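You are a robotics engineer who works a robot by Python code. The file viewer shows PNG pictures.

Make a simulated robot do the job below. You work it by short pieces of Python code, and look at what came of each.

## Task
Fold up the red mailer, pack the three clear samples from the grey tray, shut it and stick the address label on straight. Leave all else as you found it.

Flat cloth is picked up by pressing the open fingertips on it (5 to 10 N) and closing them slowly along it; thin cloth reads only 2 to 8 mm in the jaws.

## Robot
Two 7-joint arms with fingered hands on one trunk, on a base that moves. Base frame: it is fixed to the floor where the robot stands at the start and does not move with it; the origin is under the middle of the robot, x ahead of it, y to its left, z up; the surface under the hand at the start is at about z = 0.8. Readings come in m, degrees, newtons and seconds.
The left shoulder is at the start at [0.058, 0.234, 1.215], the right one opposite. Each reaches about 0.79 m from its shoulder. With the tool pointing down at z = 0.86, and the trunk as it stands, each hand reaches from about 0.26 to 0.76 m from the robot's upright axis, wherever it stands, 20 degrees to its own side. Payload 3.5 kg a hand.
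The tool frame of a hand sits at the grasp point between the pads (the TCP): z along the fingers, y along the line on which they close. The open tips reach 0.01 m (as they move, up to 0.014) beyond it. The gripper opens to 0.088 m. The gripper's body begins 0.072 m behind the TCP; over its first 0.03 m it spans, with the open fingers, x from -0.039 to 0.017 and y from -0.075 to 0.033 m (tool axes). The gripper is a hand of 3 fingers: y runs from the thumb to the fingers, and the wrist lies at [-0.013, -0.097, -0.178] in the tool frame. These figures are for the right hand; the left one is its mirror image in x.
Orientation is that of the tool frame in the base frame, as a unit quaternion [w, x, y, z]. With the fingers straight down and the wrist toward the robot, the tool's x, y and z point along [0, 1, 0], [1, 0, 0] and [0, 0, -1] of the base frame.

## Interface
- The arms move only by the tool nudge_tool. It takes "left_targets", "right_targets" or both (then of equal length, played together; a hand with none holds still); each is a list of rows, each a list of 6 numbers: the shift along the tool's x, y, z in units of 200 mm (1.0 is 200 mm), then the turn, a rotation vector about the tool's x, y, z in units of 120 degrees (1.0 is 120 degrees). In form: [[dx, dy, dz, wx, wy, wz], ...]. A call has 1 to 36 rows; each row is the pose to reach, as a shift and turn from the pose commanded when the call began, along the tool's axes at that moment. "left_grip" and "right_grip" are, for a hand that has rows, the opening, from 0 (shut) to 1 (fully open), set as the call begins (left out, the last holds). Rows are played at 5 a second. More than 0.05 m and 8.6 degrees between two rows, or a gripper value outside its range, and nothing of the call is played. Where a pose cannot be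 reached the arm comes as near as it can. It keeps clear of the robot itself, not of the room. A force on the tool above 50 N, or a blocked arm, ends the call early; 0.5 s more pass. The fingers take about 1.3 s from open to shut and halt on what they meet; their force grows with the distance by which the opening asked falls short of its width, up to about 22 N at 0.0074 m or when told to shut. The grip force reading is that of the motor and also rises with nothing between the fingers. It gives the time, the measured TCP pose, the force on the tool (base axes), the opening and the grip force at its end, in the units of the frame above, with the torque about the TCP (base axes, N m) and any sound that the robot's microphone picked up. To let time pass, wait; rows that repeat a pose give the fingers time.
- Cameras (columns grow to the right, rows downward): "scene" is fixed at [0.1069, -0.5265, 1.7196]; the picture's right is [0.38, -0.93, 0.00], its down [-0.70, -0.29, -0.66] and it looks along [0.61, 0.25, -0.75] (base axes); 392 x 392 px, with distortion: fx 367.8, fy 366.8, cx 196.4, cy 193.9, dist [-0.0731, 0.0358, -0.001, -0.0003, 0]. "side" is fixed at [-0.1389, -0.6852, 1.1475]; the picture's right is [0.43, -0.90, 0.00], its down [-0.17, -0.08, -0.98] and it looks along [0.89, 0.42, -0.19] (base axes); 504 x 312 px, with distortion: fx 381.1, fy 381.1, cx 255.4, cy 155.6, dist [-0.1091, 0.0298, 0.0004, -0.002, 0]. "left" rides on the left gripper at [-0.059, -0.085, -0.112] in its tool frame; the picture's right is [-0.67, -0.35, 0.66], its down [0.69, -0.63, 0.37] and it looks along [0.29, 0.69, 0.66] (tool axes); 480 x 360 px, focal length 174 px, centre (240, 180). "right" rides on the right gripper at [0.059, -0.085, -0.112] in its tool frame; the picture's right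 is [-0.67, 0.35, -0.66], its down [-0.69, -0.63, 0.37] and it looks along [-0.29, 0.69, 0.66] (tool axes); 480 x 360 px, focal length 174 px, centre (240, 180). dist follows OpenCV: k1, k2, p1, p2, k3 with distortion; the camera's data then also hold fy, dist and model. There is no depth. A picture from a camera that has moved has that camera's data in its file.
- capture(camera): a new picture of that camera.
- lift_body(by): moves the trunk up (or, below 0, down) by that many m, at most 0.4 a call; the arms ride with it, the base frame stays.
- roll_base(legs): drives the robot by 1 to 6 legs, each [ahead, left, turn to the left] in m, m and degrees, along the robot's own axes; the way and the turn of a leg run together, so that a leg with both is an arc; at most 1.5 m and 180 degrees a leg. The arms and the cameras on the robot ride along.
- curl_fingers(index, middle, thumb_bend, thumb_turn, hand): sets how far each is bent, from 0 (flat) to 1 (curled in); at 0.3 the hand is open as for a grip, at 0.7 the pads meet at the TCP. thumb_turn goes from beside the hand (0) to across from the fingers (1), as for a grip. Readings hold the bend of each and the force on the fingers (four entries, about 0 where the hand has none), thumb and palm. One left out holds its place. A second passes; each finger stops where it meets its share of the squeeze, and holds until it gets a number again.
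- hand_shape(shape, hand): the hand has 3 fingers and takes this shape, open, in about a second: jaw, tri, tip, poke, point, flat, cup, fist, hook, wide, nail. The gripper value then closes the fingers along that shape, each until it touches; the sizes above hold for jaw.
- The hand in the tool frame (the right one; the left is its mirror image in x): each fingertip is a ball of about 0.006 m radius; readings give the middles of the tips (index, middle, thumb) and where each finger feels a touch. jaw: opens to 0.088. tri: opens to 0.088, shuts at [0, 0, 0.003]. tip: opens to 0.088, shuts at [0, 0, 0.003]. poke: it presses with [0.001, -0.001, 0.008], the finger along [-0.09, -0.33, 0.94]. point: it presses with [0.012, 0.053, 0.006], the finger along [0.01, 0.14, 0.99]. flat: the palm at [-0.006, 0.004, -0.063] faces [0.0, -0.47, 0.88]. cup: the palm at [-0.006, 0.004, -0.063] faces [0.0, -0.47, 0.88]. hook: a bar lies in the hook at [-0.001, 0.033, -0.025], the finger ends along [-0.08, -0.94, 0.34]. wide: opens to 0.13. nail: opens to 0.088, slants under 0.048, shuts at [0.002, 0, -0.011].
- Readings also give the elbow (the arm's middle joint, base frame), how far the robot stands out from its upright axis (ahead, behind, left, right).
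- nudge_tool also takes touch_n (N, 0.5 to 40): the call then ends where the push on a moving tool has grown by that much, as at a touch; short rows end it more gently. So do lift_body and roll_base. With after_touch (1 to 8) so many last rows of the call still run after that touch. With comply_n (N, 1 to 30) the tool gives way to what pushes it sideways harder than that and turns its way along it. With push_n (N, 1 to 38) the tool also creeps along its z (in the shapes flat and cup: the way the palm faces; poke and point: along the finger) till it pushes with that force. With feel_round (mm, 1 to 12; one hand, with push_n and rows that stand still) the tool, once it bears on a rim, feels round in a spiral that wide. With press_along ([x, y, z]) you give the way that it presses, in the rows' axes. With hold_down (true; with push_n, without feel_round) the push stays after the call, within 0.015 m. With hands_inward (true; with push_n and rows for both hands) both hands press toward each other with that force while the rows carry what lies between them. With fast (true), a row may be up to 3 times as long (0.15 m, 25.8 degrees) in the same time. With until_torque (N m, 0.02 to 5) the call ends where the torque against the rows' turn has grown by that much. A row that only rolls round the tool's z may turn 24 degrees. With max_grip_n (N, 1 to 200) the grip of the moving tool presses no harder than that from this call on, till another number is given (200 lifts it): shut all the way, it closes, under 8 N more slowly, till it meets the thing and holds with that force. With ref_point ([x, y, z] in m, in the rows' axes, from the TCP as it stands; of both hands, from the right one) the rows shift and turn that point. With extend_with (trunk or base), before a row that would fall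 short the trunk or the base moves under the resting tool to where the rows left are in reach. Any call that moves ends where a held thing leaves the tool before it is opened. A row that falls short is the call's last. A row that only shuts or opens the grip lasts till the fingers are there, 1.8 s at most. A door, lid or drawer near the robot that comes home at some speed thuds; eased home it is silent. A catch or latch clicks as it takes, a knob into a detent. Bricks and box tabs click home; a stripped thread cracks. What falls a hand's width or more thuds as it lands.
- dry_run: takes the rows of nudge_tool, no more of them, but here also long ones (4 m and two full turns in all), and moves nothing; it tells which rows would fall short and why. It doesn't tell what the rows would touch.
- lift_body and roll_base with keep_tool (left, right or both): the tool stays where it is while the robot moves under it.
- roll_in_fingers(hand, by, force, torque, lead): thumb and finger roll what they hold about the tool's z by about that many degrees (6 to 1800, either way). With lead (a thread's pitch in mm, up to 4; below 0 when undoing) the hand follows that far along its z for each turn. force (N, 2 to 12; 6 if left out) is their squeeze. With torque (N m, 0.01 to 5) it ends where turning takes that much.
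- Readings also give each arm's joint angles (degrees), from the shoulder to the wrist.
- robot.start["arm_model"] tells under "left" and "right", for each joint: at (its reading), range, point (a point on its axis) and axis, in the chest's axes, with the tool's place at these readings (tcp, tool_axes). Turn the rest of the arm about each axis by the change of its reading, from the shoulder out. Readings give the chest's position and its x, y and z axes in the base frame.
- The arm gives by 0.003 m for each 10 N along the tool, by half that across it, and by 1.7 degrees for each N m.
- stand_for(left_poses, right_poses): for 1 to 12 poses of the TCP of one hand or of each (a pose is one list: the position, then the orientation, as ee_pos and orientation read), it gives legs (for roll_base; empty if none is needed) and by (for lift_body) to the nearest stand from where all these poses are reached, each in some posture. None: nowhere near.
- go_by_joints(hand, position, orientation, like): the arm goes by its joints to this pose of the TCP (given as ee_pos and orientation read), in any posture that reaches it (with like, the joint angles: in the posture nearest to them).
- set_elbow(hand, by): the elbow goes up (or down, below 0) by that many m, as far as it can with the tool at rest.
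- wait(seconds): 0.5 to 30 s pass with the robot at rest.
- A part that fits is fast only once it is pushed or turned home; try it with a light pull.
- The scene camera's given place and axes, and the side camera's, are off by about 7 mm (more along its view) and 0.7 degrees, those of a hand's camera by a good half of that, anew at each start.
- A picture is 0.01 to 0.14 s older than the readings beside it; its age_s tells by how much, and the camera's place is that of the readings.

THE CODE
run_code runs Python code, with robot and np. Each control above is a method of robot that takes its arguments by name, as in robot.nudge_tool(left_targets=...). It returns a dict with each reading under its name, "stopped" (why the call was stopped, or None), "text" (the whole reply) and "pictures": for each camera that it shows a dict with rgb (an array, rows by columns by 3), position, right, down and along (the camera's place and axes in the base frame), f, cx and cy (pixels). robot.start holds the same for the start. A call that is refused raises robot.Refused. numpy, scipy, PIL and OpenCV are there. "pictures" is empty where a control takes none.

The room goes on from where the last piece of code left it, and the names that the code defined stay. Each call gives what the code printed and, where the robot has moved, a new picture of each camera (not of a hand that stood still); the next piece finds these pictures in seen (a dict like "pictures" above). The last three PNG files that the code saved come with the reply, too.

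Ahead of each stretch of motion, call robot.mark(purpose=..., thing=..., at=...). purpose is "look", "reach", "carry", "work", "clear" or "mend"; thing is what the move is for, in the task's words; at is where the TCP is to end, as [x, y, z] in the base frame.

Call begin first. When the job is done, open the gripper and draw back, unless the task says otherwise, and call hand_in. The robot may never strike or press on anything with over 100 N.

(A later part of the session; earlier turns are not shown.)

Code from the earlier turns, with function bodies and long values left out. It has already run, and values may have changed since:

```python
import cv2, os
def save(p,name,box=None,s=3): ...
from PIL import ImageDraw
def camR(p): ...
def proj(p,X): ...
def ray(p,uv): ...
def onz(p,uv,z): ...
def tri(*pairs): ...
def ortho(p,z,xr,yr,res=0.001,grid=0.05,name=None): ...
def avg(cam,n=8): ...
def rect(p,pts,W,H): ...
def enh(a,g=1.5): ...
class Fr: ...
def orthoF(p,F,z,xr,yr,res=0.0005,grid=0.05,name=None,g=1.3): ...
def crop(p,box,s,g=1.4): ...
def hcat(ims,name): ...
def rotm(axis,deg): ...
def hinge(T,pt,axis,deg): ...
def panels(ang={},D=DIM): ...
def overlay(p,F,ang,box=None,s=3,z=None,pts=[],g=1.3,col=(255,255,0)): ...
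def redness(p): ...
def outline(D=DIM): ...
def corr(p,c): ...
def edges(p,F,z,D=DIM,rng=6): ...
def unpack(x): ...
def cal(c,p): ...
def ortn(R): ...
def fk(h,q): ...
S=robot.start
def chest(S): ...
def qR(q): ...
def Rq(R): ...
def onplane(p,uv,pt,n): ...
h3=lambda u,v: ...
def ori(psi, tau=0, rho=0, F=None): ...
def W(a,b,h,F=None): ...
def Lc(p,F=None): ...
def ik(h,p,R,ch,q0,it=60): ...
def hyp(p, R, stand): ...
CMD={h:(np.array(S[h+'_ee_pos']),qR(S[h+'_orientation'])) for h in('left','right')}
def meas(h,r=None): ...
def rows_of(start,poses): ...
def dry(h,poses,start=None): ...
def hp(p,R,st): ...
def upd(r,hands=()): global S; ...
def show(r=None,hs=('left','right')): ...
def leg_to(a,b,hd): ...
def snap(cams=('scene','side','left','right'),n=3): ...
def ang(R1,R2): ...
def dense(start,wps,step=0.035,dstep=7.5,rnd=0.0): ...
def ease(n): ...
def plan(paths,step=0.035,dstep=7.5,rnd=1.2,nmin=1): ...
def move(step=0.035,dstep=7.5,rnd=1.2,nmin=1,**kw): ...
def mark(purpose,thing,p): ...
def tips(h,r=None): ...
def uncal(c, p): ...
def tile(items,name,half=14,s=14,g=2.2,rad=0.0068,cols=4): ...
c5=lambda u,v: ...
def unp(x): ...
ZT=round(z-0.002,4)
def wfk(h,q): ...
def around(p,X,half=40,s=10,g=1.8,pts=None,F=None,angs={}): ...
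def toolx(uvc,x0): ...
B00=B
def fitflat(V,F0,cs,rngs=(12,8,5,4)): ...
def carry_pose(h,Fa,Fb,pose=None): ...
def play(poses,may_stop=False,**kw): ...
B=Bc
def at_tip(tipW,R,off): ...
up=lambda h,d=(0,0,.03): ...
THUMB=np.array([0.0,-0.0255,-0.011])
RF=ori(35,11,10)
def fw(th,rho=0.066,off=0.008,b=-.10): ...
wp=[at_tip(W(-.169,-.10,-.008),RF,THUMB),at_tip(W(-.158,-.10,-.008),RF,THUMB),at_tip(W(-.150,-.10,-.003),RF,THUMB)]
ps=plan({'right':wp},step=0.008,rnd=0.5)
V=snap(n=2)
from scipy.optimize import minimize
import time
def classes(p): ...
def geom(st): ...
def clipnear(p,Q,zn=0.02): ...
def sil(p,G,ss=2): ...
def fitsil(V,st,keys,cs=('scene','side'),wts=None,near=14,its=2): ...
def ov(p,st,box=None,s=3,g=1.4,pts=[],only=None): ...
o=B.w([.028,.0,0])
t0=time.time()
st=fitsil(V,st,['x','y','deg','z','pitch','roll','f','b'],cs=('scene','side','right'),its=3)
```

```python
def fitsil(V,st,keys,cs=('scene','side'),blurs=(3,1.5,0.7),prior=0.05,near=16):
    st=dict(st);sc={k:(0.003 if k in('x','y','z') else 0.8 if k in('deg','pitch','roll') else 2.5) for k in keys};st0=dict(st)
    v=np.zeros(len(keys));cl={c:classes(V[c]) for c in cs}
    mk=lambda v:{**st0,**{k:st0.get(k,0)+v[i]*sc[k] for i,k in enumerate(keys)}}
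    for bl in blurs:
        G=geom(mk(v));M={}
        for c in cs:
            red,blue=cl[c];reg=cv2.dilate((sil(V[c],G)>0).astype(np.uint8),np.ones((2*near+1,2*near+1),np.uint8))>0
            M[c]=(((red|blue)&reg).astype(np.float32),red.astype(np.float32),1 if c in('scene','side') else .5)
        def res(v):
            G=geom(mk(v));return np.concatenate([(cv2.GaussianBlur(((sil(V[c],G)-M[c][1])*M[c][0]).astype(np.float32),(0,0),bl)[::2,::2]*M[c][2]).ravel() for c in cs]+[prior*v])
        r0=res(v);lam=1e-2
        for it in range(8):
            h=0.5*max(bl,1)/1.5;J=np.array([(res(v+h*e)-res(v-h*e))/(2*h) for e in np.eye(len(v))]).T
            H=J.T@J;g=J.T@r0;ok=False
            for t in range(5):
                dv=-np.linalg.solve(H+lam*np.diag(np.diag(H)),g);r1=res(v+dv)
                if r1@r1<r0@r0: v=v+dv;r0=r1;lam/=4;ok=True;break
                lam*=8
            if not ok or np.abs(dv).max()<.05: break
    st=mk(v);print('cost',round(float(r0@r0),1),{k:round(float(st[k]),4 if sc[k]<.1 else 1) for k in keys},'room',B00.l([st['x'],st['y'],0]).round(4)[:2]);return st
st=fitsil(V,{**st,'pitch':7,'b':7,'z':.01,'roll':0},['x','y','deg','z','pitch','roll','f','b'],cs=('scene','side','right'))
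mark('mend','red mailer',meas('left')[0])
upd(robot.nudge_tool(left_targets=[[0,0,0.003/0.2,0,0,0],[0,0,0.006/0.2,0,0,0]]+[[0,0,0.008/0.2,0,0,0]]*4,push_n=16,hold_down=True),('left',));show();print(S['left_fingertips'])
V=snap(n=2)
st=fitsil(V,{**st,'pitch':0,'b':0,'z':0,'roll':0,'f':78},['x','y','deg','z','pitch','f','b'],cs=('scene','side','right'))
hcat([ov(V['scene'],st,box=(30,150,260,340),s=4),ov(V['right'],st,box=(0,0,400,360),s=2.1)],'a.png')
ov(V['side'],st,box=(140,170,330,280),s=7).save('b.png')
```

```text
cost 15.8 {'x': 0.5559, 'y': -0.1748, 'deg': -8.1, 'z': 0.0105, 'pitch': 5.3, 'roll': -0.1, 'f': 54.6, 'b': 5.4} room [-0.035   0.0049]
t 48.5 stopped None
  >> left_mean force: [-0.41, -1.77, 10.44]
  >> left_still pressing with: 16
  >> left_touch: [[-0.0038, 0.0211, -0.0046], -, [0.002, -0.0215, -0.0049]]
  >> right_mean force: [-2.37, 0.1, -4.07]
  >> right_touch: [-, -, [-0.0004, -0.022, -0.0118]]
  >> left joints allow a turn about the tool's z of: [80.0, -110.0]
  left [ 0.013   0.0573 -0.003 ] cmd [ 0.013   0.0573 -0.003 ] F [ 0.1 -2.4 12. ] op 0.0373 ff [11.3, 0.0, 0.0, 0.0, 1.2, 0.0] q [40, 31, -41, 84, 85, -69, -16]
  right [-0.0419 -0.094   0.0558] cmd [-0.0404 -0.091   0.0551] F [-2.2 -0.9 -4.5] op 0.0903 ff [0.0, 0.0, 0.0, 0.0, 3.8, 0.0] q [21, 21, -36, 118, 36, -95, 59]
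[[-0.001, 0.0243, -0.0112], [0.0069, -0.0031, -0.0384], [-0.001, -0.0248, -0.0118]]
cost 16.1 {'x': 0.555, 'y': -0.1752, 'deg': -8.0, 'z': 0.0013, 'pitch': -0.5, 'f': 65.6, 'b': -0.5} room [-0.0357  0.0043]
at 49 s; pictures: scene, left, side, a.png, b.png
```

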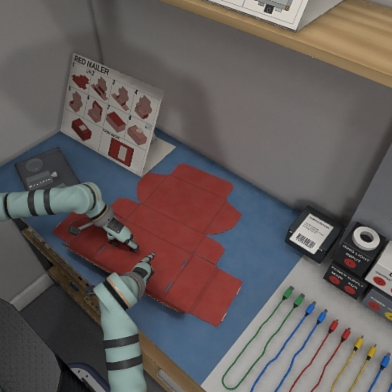

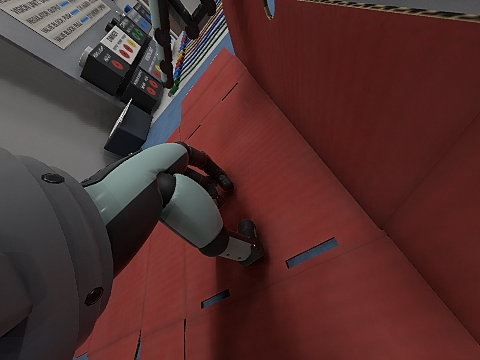

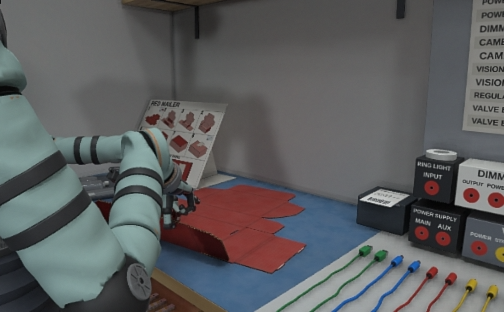

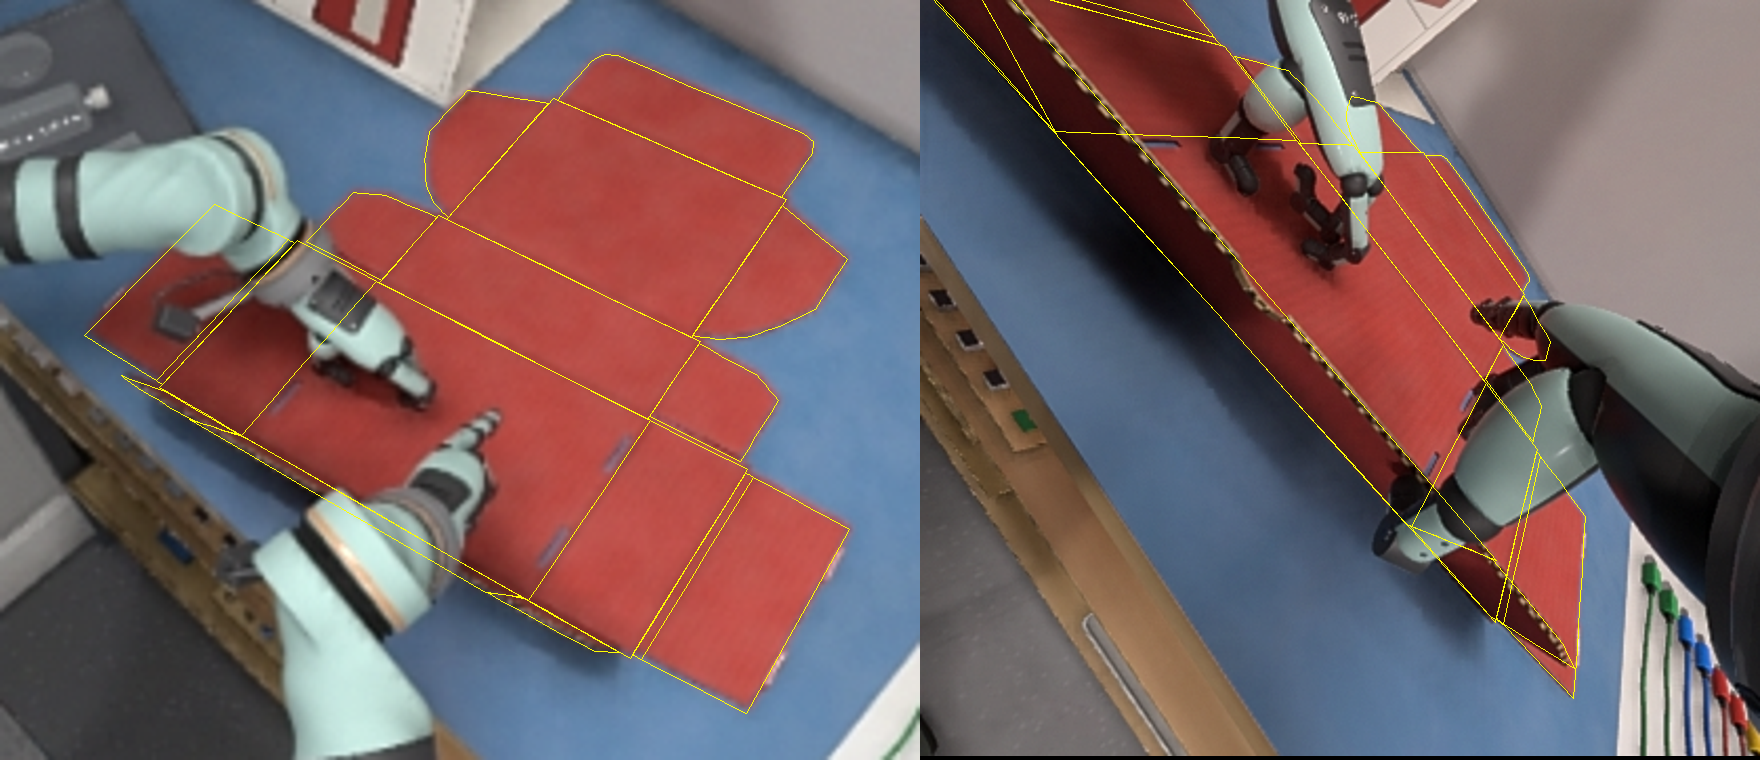

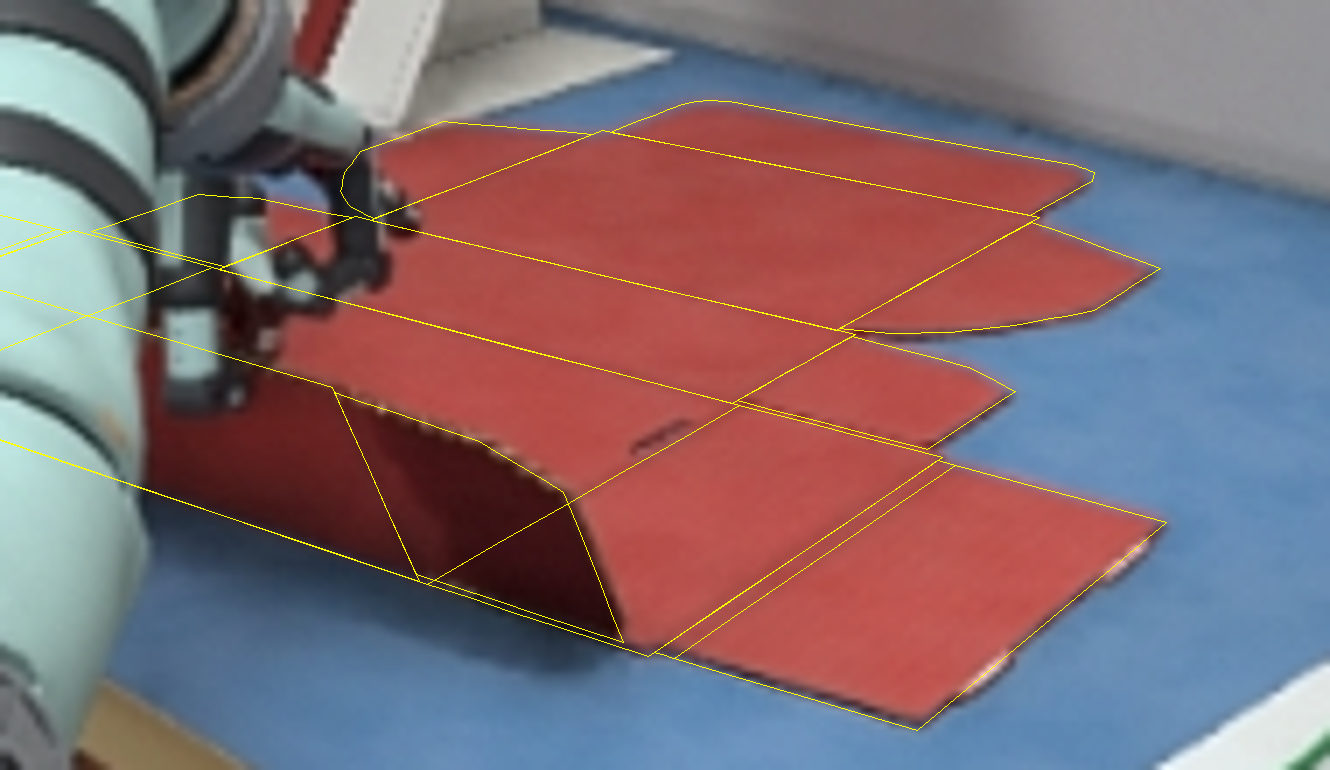

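```python
def setB(st):
    global B
    B=Fr(st['x'],st['y'],st['deg'])
setB(st);print(Lc(tips('right')),Lc(meas('left')[0]))
R0=CMD['right'][1];wp=[]
for th in(72,80,88,96,104):
    u=(th-66)/38;wp.append(at_tip(fw(th,rho=0.070-0.004*u,off=0.0065,b=-.098+0.018*u),ori(10,5-3*u,0),THUMB))
mark('work','red mailer front wall',wp[-1][0])
ps=plan({'right':wp},step=0.007,rnd=0.5);ps['right']+=[ps['right'][-1]]
play(ps);show();print(Lc(tips('right')))
V=snap(('scene','side','right'),n=2)
st=fitsil(V,{**st,'pitch':0,'b':0,'z':0,'roll':0,'f':100},['x','y','deg','f'],cs=('scene','side','right'));setB(st);f_loaded=st['f']
wp=[at_tip(fw(th,rho=0.066,off=0.0075,b=-.08),ori(10,3,0),THUMB) for th in(92,80,66)]
mark('clear','red mailer front wall',wp[-1][0])
move(right=wp,step=0.012);show()
V=snap(('scene','side','right'),n=2)
st=fitsil(V,{**st,'f':85},['x','y','deg','f'],cs=('scene','side','right'));setB(st)
hcat([ov(V['scene'],st,box=(30,150,260,340),s=4),ov(V['right'],st,box=(0,0,400,360),s=2.1)],'a.png')
ov(V['side'],st,box=(140,170,330,280),s=7).save('b.png')
```

```text
[[-0.0129 -0.0576  0.0791]
 [-0.0917 -0.0875  0.0944]
 [-0.1149 -0.0831  0.0633]] [-0.0035  0.0598 -0.003 ]
t 51.0 stopped None
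  >> left_still pressing with: 16
  >> left_touch: [[-0.0038, 0.0215, -0.0044], -, [0.0021, -0.0215, -0.0046]]
  >> right_touch: [-, -, [-0.0037, -0.0216, -0.0047]]
  >> right joints allow a turn about the tool's z of: [50.0, -280.0]
  left [-0.0036  0.0601 -0.0025] cmd [-0.0035  0.0598 -0.003 ] F [ 0.8 -1.7 15.3] op 0.0369 ff [11.9, 0.0, 0.0, 0.0, 3.6, 0.0] q [40, 31, -41, 84, 85, -69, -16]
  right [-0.0488 -0.078   0.0576] cmd [-0.0444 -0.0755  0.0565] F [-3.2 -2.2  1.1] op 0.0896 ff [0.0, 0.0, 0.1, 0.0, 3.6, 0.0] q [28, 19, -34, 109, 41, -95, 56]
[[ 0.0252 -0.0558  0.0768]
 [-0.0522 -0.0868  0.0965]
 [-0.0751 -0.083   0.0674]]
cost 9.1 {'x': 0.5554, 'y': -0.1762, 'deg': -8.0, 'f': 103.9} room [-0.0351  0.0035]
t 52.5 stopped None
  >> left_still pressing with: 16
  >> left_touch: [[-0.0043, 0.0218, -0.0039], -, [0.0011, -0.0223, -0.0043]]
  >> right_touch: [-, -, [-0.0002, -0.0209, -0.0141]]
  >> right joints allow a turn about the tool's z of: [50.0, -290.0]
  left [-0.0038  0.0612 -0.0028] cmd [-0.0039  0.0607 -0.003 ] F [-0.3 -0.1 17.1] op 0.0378 ff [12.7, 0.0, 0.0, 0.0, 4.9, 0.0] q [40, 31, -41, 83, 85, -69, -16]
  right [-0.0883 -0.0754  0.0497] cmd [-0.0876 -0.0755  0.0486] F [-0.2 -1.1  0.3] op 0.0885 ff [0.1, 0.0, 0.0, 0.1, 0.9, 0.0] q [22, 20, -36, 117, 37, -96, 58]
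cost 16.4 {'x': 0.5567, 'y': -0.1758, 'deg': -8.0, 'f': 66.3} room [-0.0339  0.0042]
at 52 s; pictures: scene, right, side, a.png, b.png
```

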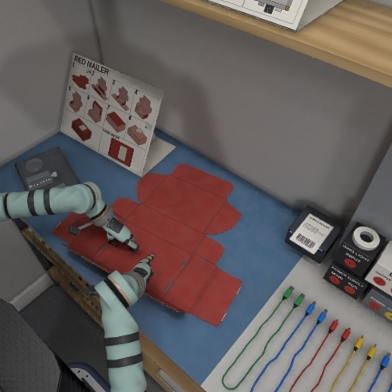

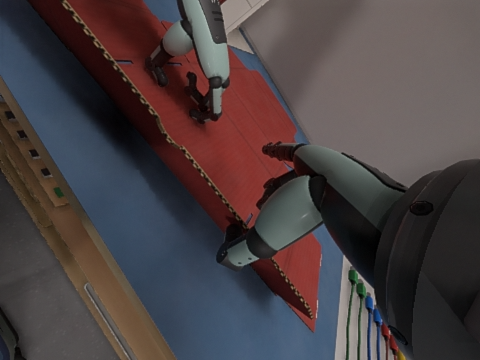

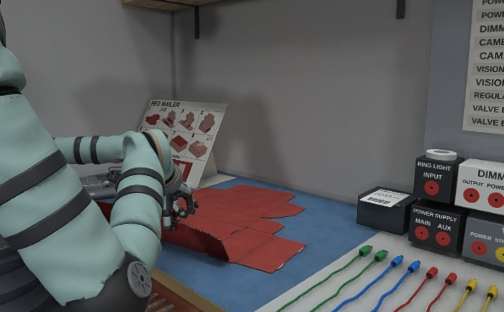

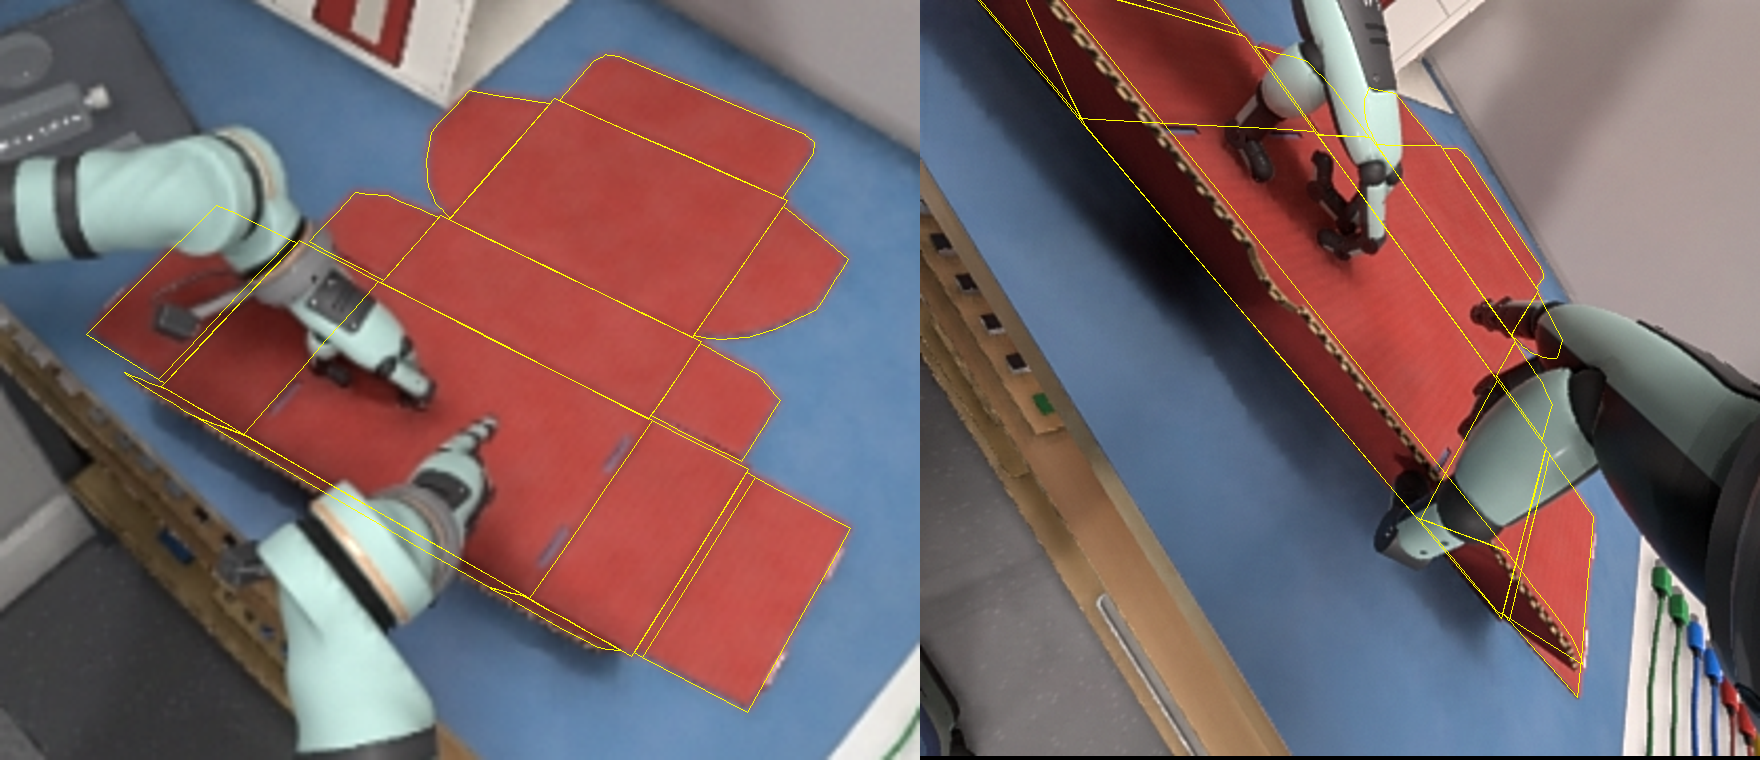

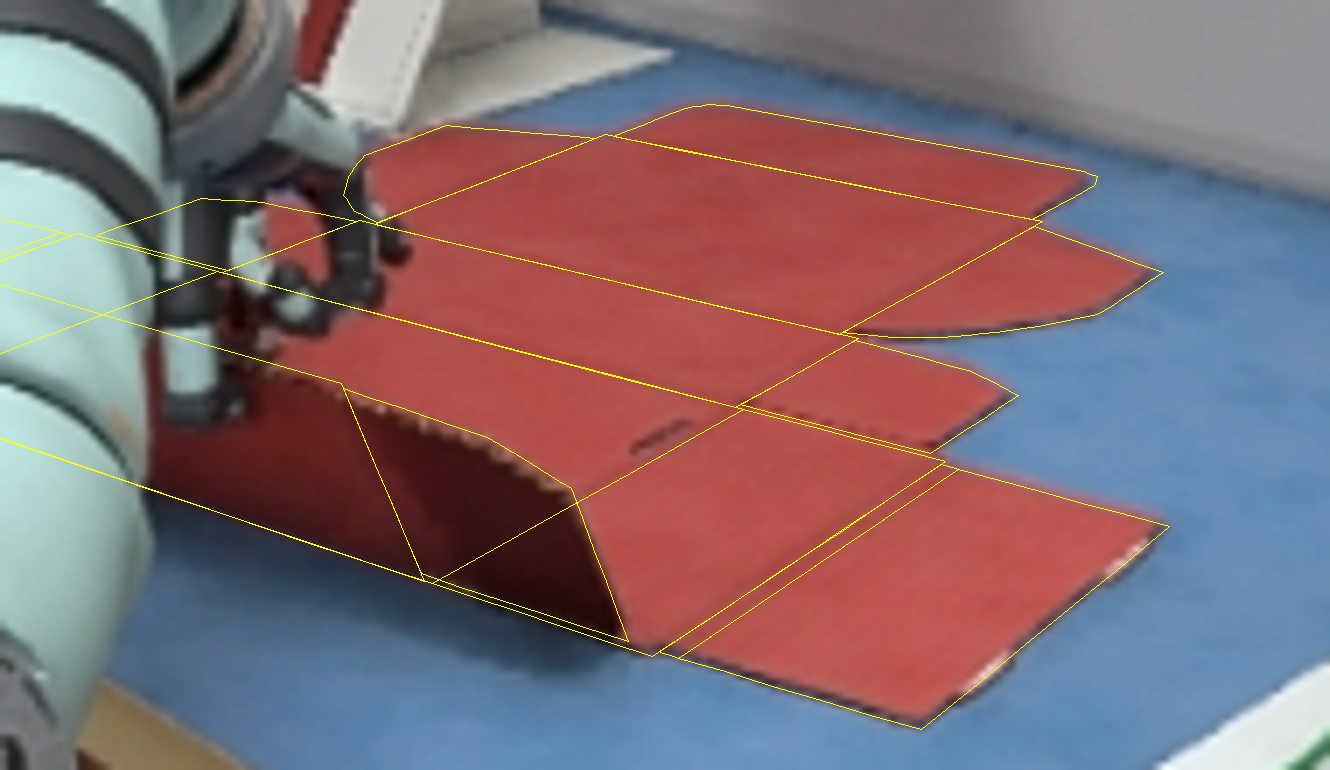

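```python
CMD['left']=meas('left');CMD['right']=meas('right')
mark('reach','red mailer',W(.048,.045,0))
pL=Lc(CMD['left'][0]);RL=ori(-78)
ps=plan({'left':[(W(pL[0],pL[1],.006),CMD['left'][1]),(W(.025,.055,.014),RL),(W(.048,.045,.003),RL)],'right':[at_tip(fw(th,rho=0.066,off=0.0075,b=-.08),ori(10,3,0),THUMB) for th in(56,44)]},step=0.012,rnd=.5)
r=play(ps,may_stop=True);show()
V=snap(('scene','side','right'),n=2)
st=fitsil(V,{**st,'f':55},['x','y','deg','f'],cs=('scene','side','right'));setB(st)
hcat([ov(V['scene'],st,box=(30,150,260,340),s=4),ov(V['right'],st,box=(0,0,400,360),s=2.1)],'a.png')
```

```text
t 54.4 stopped None
  >> left_touch: [[-0.0036, 0.0206, -0.005], -, -]
  >> left joints allow a turn about the tool's z of: [40.0, -140.0]
  >> right joints allow a turn about the tool's z of: [50.0, -290.0]
  left [ 0.0477  0.0465 -0.0018] cmd [0.048 0.045 0.003] F [-1.   0.8  1.9] op 0.0375 ff [2.7, 0.0, 0.0, 0.1, 0.0, 0.0] q [47, 25, -41, 68, 86, -68, -21]
  right [-0.1047 -0.0765  0.0322] cmd [-0.1065 -0.0755  0.0318] F [ 0.4 -0.4  0.3] op 0.0883 ff [0.0, 0.0, 0.0, 0.0, 0.1, 0.0] q [18, 22, -37, 118, 34, -92, 57]
cost 13.9 {'x': 0.5616, 'y': -0.1771, 'deg': -7.7, 'f': 49.7} room [-0.0289  0.0042]
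at 54 s; pictures: scene, right, left, side, a.png
```

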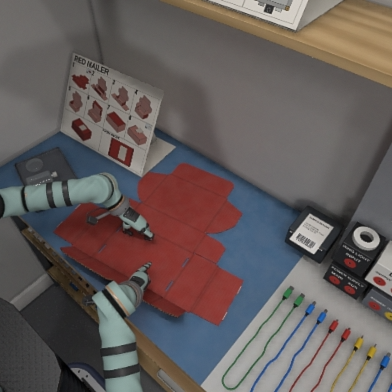

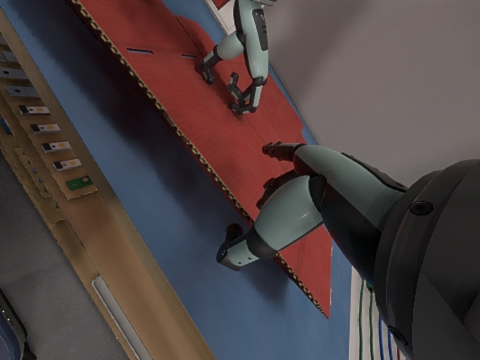

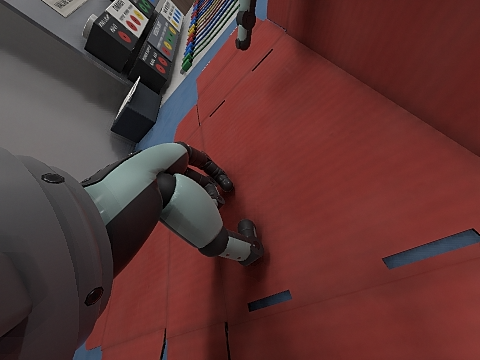

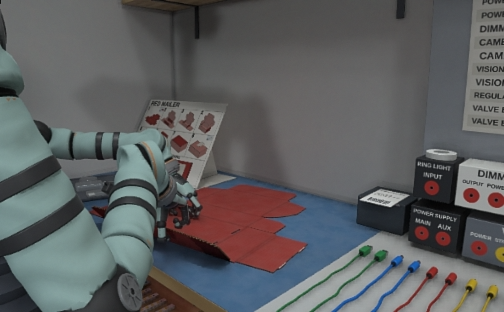

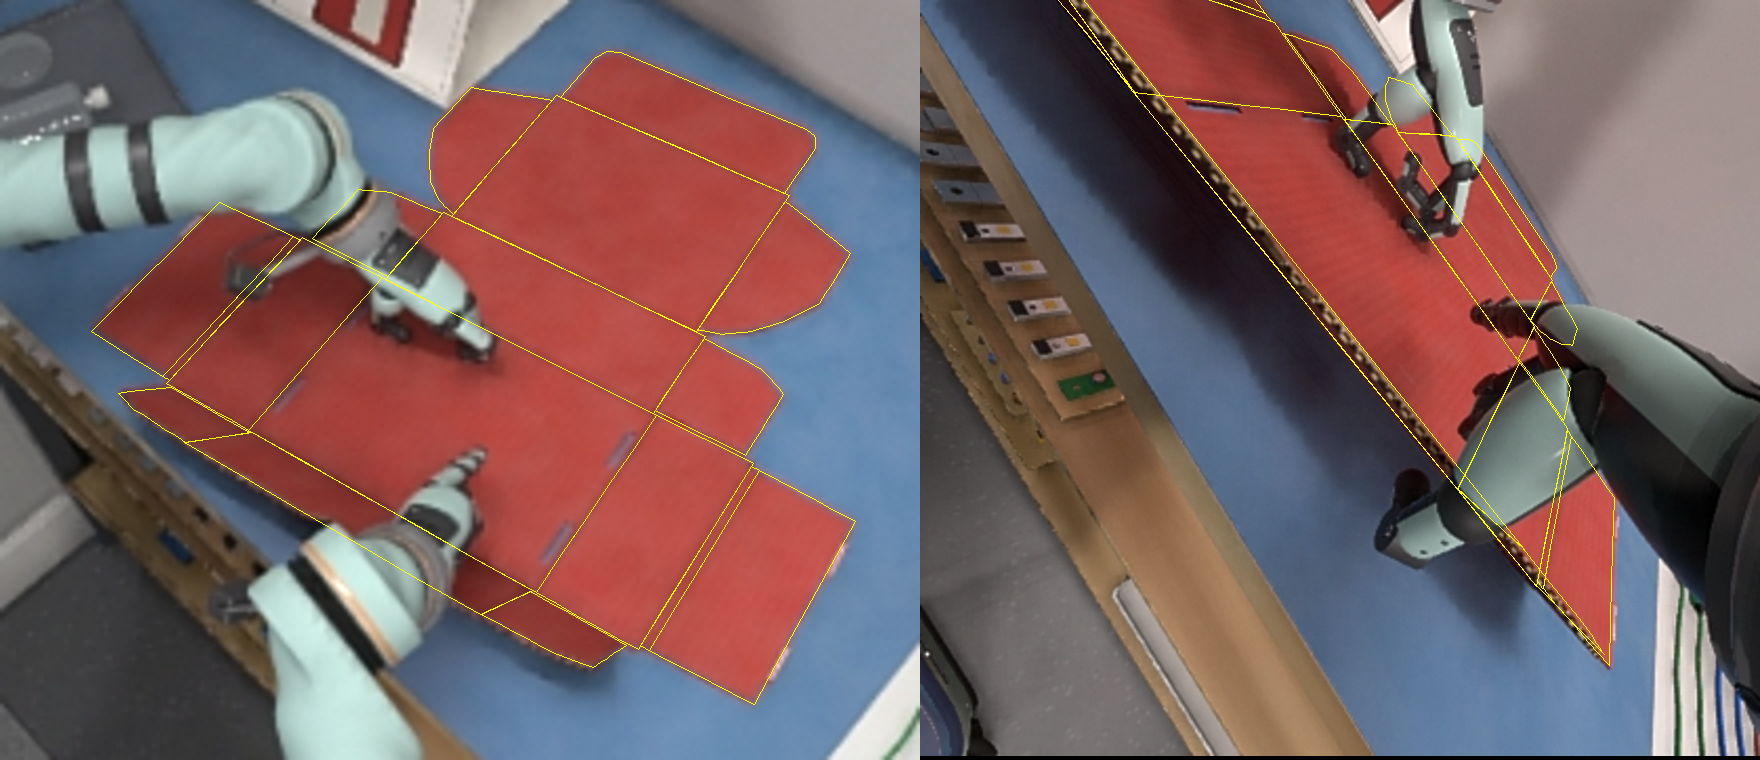

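```python
def est_cmd(h,r=None):
    r=S if r is None else r;p,R=meas(h,r);f=R.T@np.array(r[h+'_ft_force'])
    f=np.where(np.abs(f)>1.0,f,0);return p-R@(f*np.array([.00015,.00015,.0003])),R
def hold(h,n,rows=4,d=0.003):
    upd(robot.nudge_tool(**{h+'_targets':[[0,0,d/0.2,0,0,0]]*rows},push_n=n,hold_down=True));CMD[h]=est_cmd(h)
mark('work','red mailer',meas('left')[0]);hold('left',14,rows=4);CMD['right']=meas('right')
wp=[at_tip(fw(th,rho=0.066,off=0.0062 if th<110 else 0.0045,b=-.075),ori(10,3,0),THUMB) for th in list(range(56,147,10))]
mark('work','red mailer front wall',wp[-1][0])
ps=plan({'right':wp},step=0.011,rnd=0.5);ps['right']+=[ps['right'][-1]]*2
play(ps);show();print(Lc(tips('right')))
V=snap(('scene','side','right'),n=2)
st=fitsil(V,{**st,'f':140},['x','y','deg','f'],cs=('scene','side','right'));setB(st)
hcat([ov(V['scene'],st,box=(30,150,260,340),s=4),ov(V['right'],st,box=(0,0,400,360),s=2.1)],'a.png')
ov(V['side'],st,box=(140,170,330,280),s=7).save('b.png')
```

```text
t 59.2 stopped None
  >> left_mean force: [4.92, 2.04, 12.62]
  >> left_still pressing with: 14
  >> left_touch: [[-0.0031, 0.0239, -0.0038], -, -]
  >> right_mean force: [-14.03, 0.54, 14.54]
  >> right_touch: [-, -, [-0.0027, -0.0237, -0.0054]]
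  >> right joints allow a turn about the tool's z of: [60.0, -120.0]
  left [ 0.0447  0.0482 -0.0019] cmd [ 0.0446  0.0461 -0.0083] F [ 5.4  3.1 13. ] op 0.0402 ff [12.7, 0.0, 0.0, 0.0, 0.0, 0.0] q [47, 25, -40, 67, 87, -67, -22]
  right [-0.0071 -0.0681  0.0361] cmd [-0.0017 -0.0705  0.032 ] F [-14.1  -1.2  15.7] op 0.0909 ff [0.1, 0.0, 0.0, 0.1, 20.3, 0.0] q [35, 17, -35, 94, 39, -84, 51]
[[ 0.0665 -0.0455  0.056 ]
 [-0.0109 -0.0771  0.075 ]
 [-0.0346 -0.0722  0.0455]]
cost 9.9 {'x': 0.5612, 'y': -0.177, 'deg': -7.8, 'f': 140.0} room [-0.0292  0.0042]
at 59 s; pictures: scene, right, side, a.png, b.png
```

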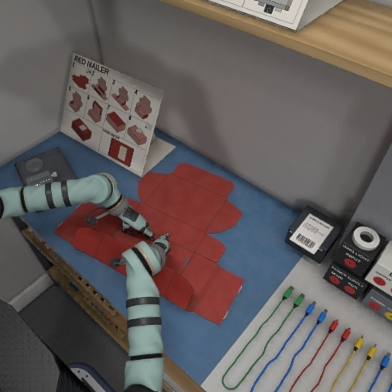

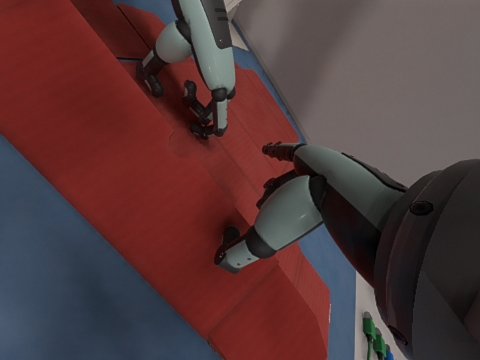

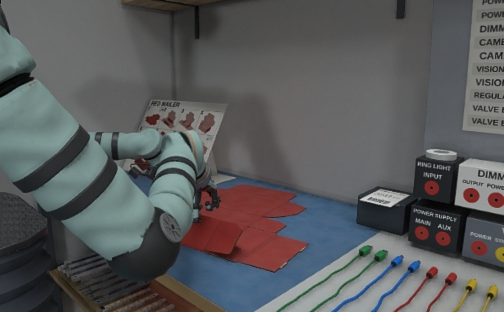

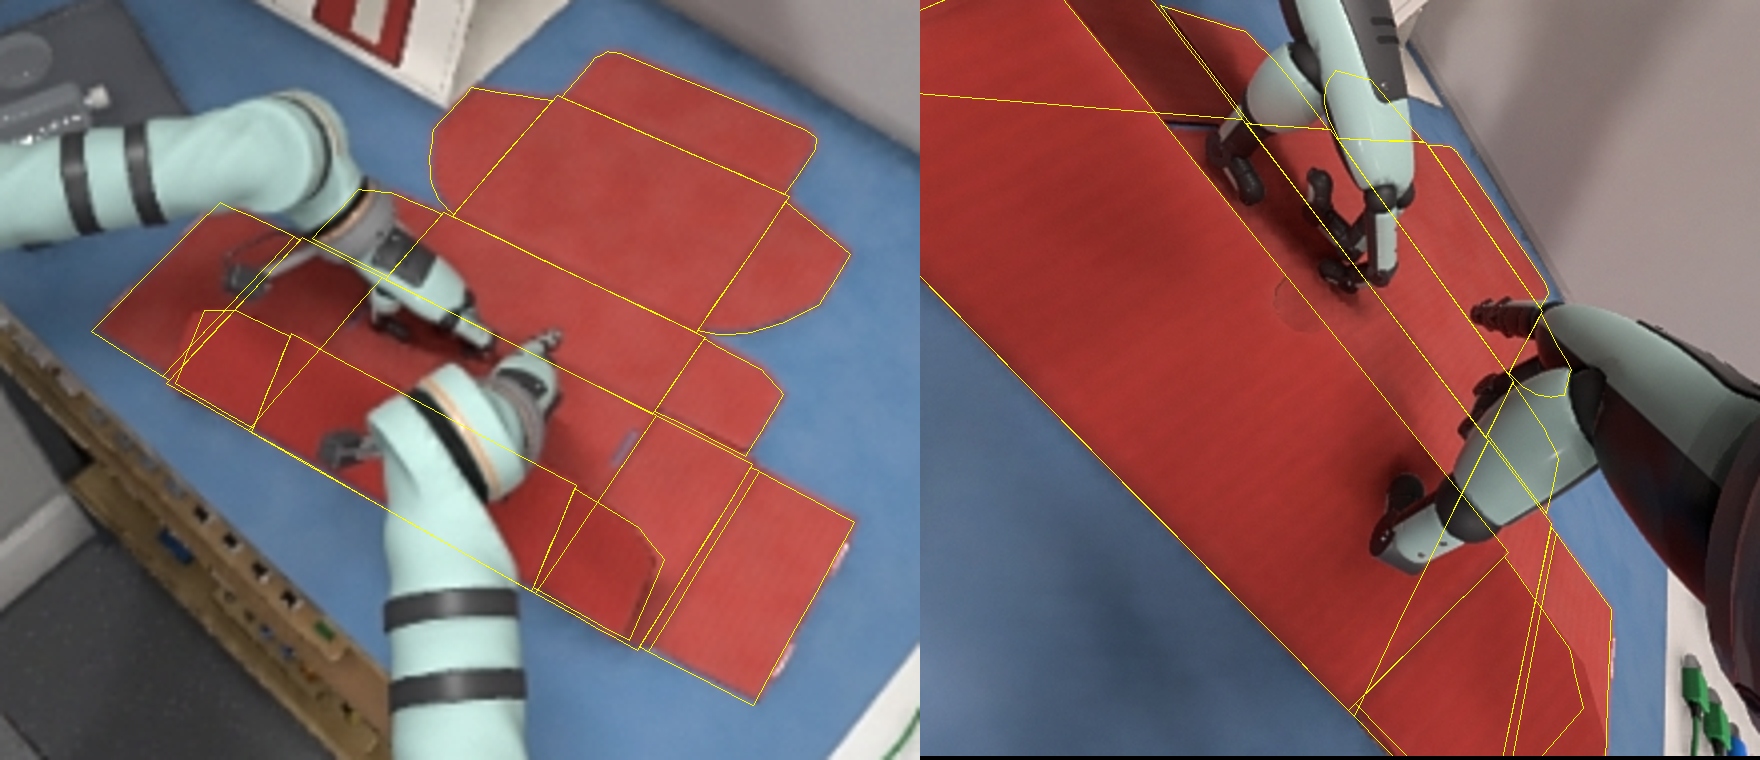

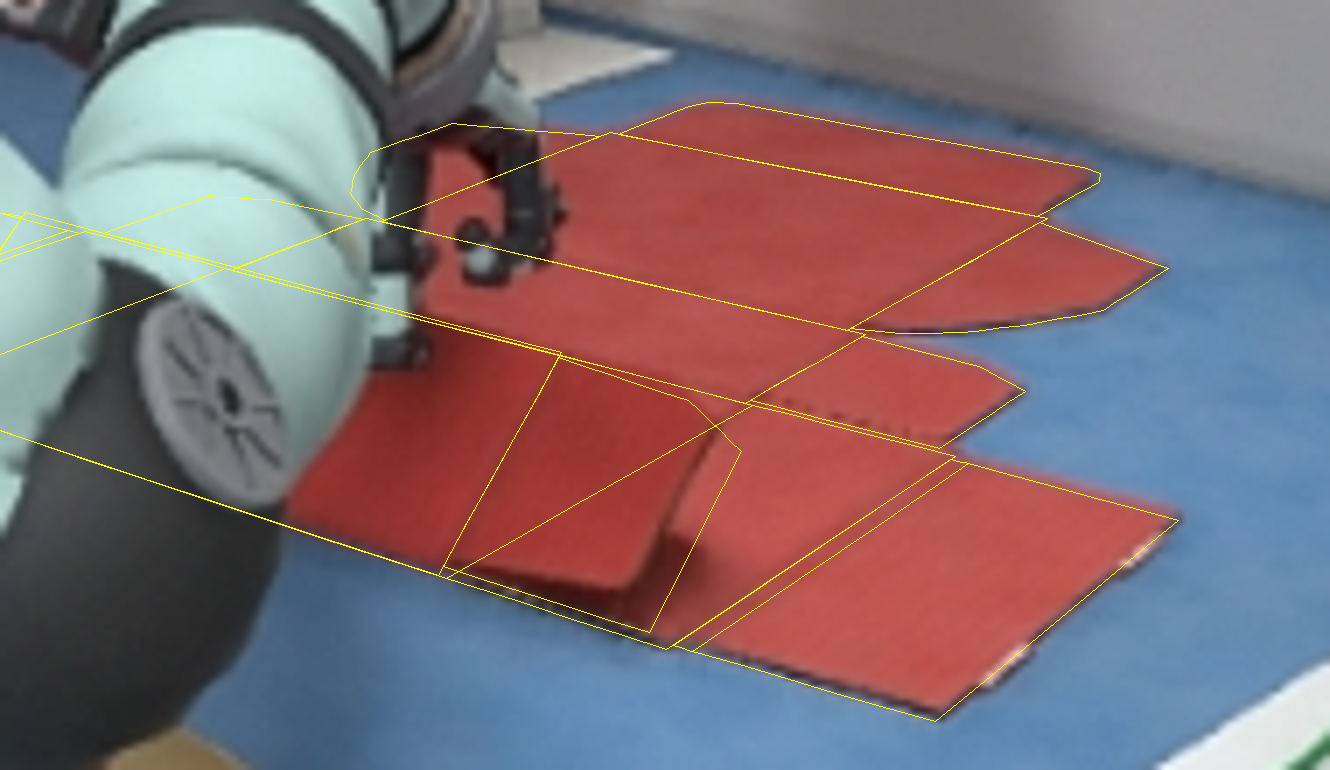

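```python
wp=[at_tip(fw(th,rho=0.066,off=0.0075,b=-.075),ori(10,3,0),THUMB) for th in(135,120,105,90,75,62)]
mark('clear','red mailer front wall',wp[-1][0])
move(right=wp,step=0.016,rnd=.5);show()
V=snap(n=2)
st=fitsil(V,{**st,'f':80},['x','y','deg','f','fR','fL'],cs=('scene','side','right','left'));setB(st)
hcat([ov(V['scene'],st,box=(30,150,260,340),s=4),ov(V['right'],st,box=(0,0,400,360),s=2.1)],'a.png')
ov(V['side'],st,box=(140,170,330,280),s=7).save('b.png')
```

```text
t 61.3 stopped None
  >> left_still pressing with: 14
  >> left_touch: [[-0.005, 0.0172, -0.0068], -, [0.0003, -0.0233, -0.0071]]
  >> right joints allow a turn about the tool's z of: [50.0, -290.0]
  left [ 0.0451  0.0477 -0.0048] cmd [ 0.0448  0.0462 -0.0083] F [ 0.6  1.2 14.4] op 0.0342 ff [5.3, 0.0, 0.0, 0.0, 8.9, 0.0] q [48, 25, -40, 67, 86, -68, -22]
  right [-0.0926 -0.0705  0.0465] cmd [-0.0915 -0.0705  0.0461] F [ 0.5 -0.7  0.5] op 0.0884 ff [0.1, 0.0, 0.1, 0.0, 0.0, 0.0] q [22, 20, -36, 116, 37, -95, 58]
cost 78.5 {'x': 0.5634, 'y': -0.178, 'deg': -8.0, 'f': 70.2, 'fR': 1.9, 'fL': 1.2} room [-0.0269  0.0039]
at 61 s; pictures: scene, right, left, side, a.png, b.png
```

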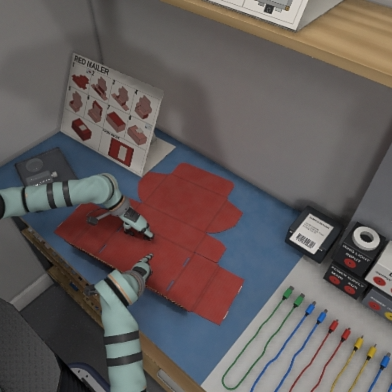

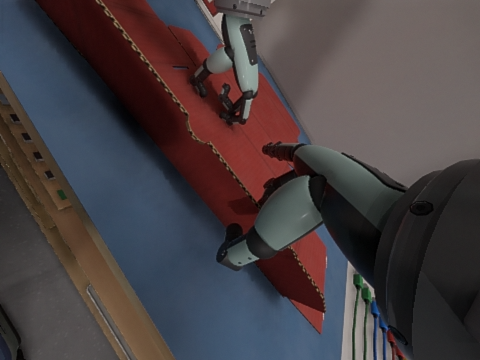

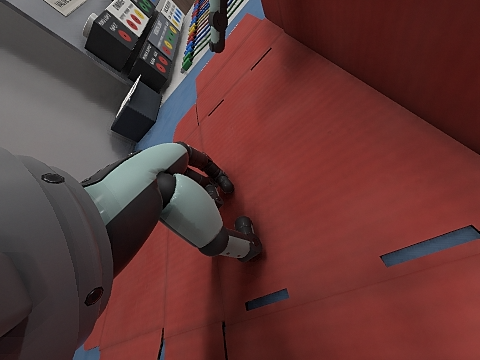

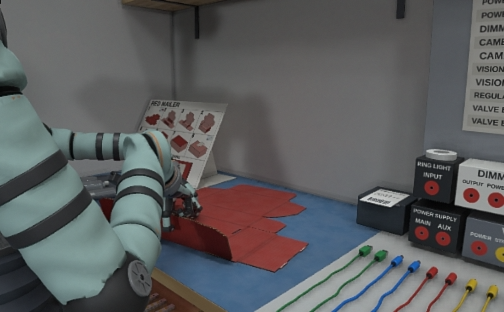

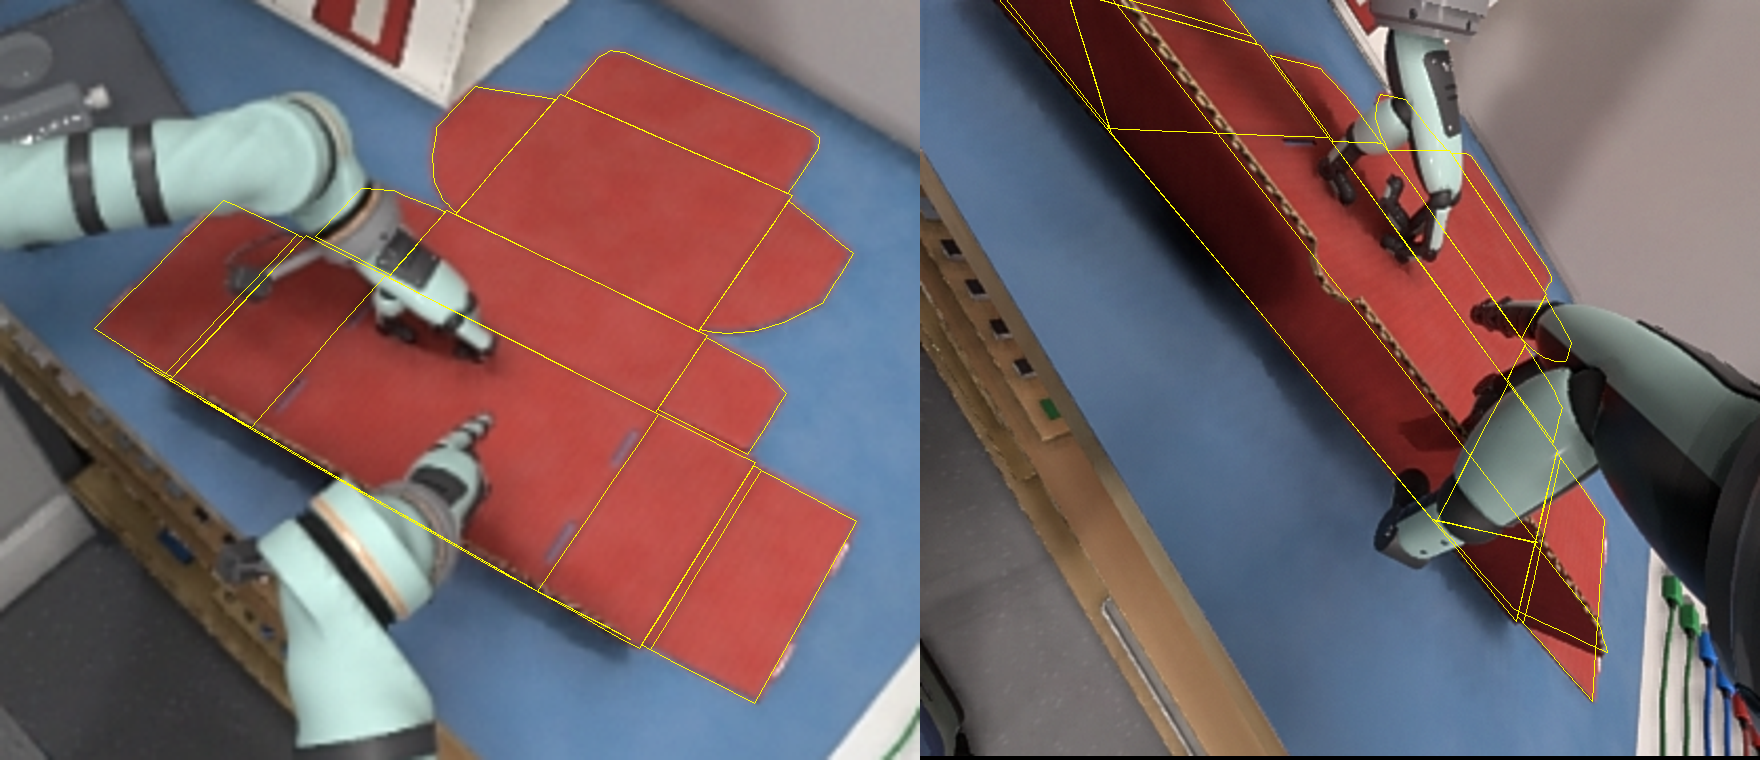

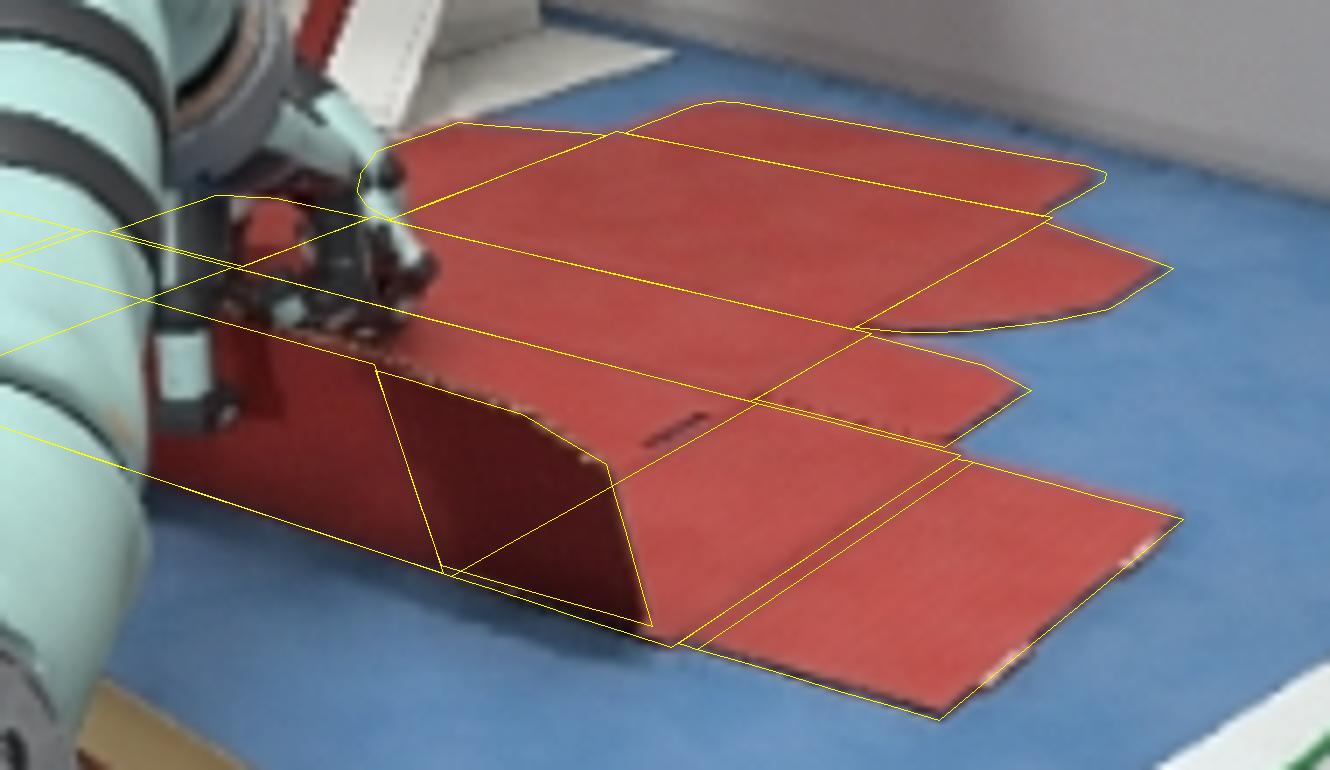

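```python
st=fitsil(V,{**st,'fR':0,'fL':0},['x','y','deg','f'],cs=('scene','side','right'));setB(st);print(S['right_fingertips'])
IDX=np.array(S['right_fingertips'][0])
Bt=Fr(*B00.w([-0.124,0.0,0])[:2],-18.4)
CMD['left']=est_cmd('left');CMD['right']=meas('right')
RW=ori(50,-8,F=Bt);RP=ori(0,6)
pw=at_tip(W(.18,-.195,.085,Bt),RW,IDX)
mark('reach','red mailer front wall',W(-.0985,.03,.056))
ps=plan({'left':[up('left',(0,0,.03)),(W(.0,.05,.10),ori(-45,3)),(W(-.104,.03,.115),RP)],'right':[up('right',(-.008,0,.02)),up('right',(-.008,-.02,.06)),pw]})
r=play(ps,may_stop=True);show()
```

```text
cost 12.7 {'x': 0.5632, 'y': -0.178, 'deg': -7.7, 'f': 69.4} room [-0.0271  0.0038]
[[0.0095, 0.0773, -0.0162], [-0.008, -0.0034, -0.0391], [0.0015, -0.0261, -0.012]]
t 64.5 stopped None
  >> left joints allow a turn about the tool's z of: [340.0, -20.0]
  >> right joints allow a turn about the tool's z of: [170.0, -70.0]
  left [-0.1028  0.0305  0.1148] cmd [-0.104  0.03   0.115] F [ 0.3  0.1 -0.5] op 0.0371 ff [0.0, 0.1, 0.0, 0.0, 0.0, 0.1] q [26, 4, -43, 121, 33, -140, 105]
  right [-0.0098 -0.2727  0.0775] cmd [-0.0108 -0.2727  0.0797] F [-0.   0.3  0.4] op 0.0884 ff [0.0, 0.1, 0.1, 0.1, 0.0, 0.0] q [40, 38, -18, 81, 88, -95, 0]
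at 65 s; pictures: scene, right, left, side
```

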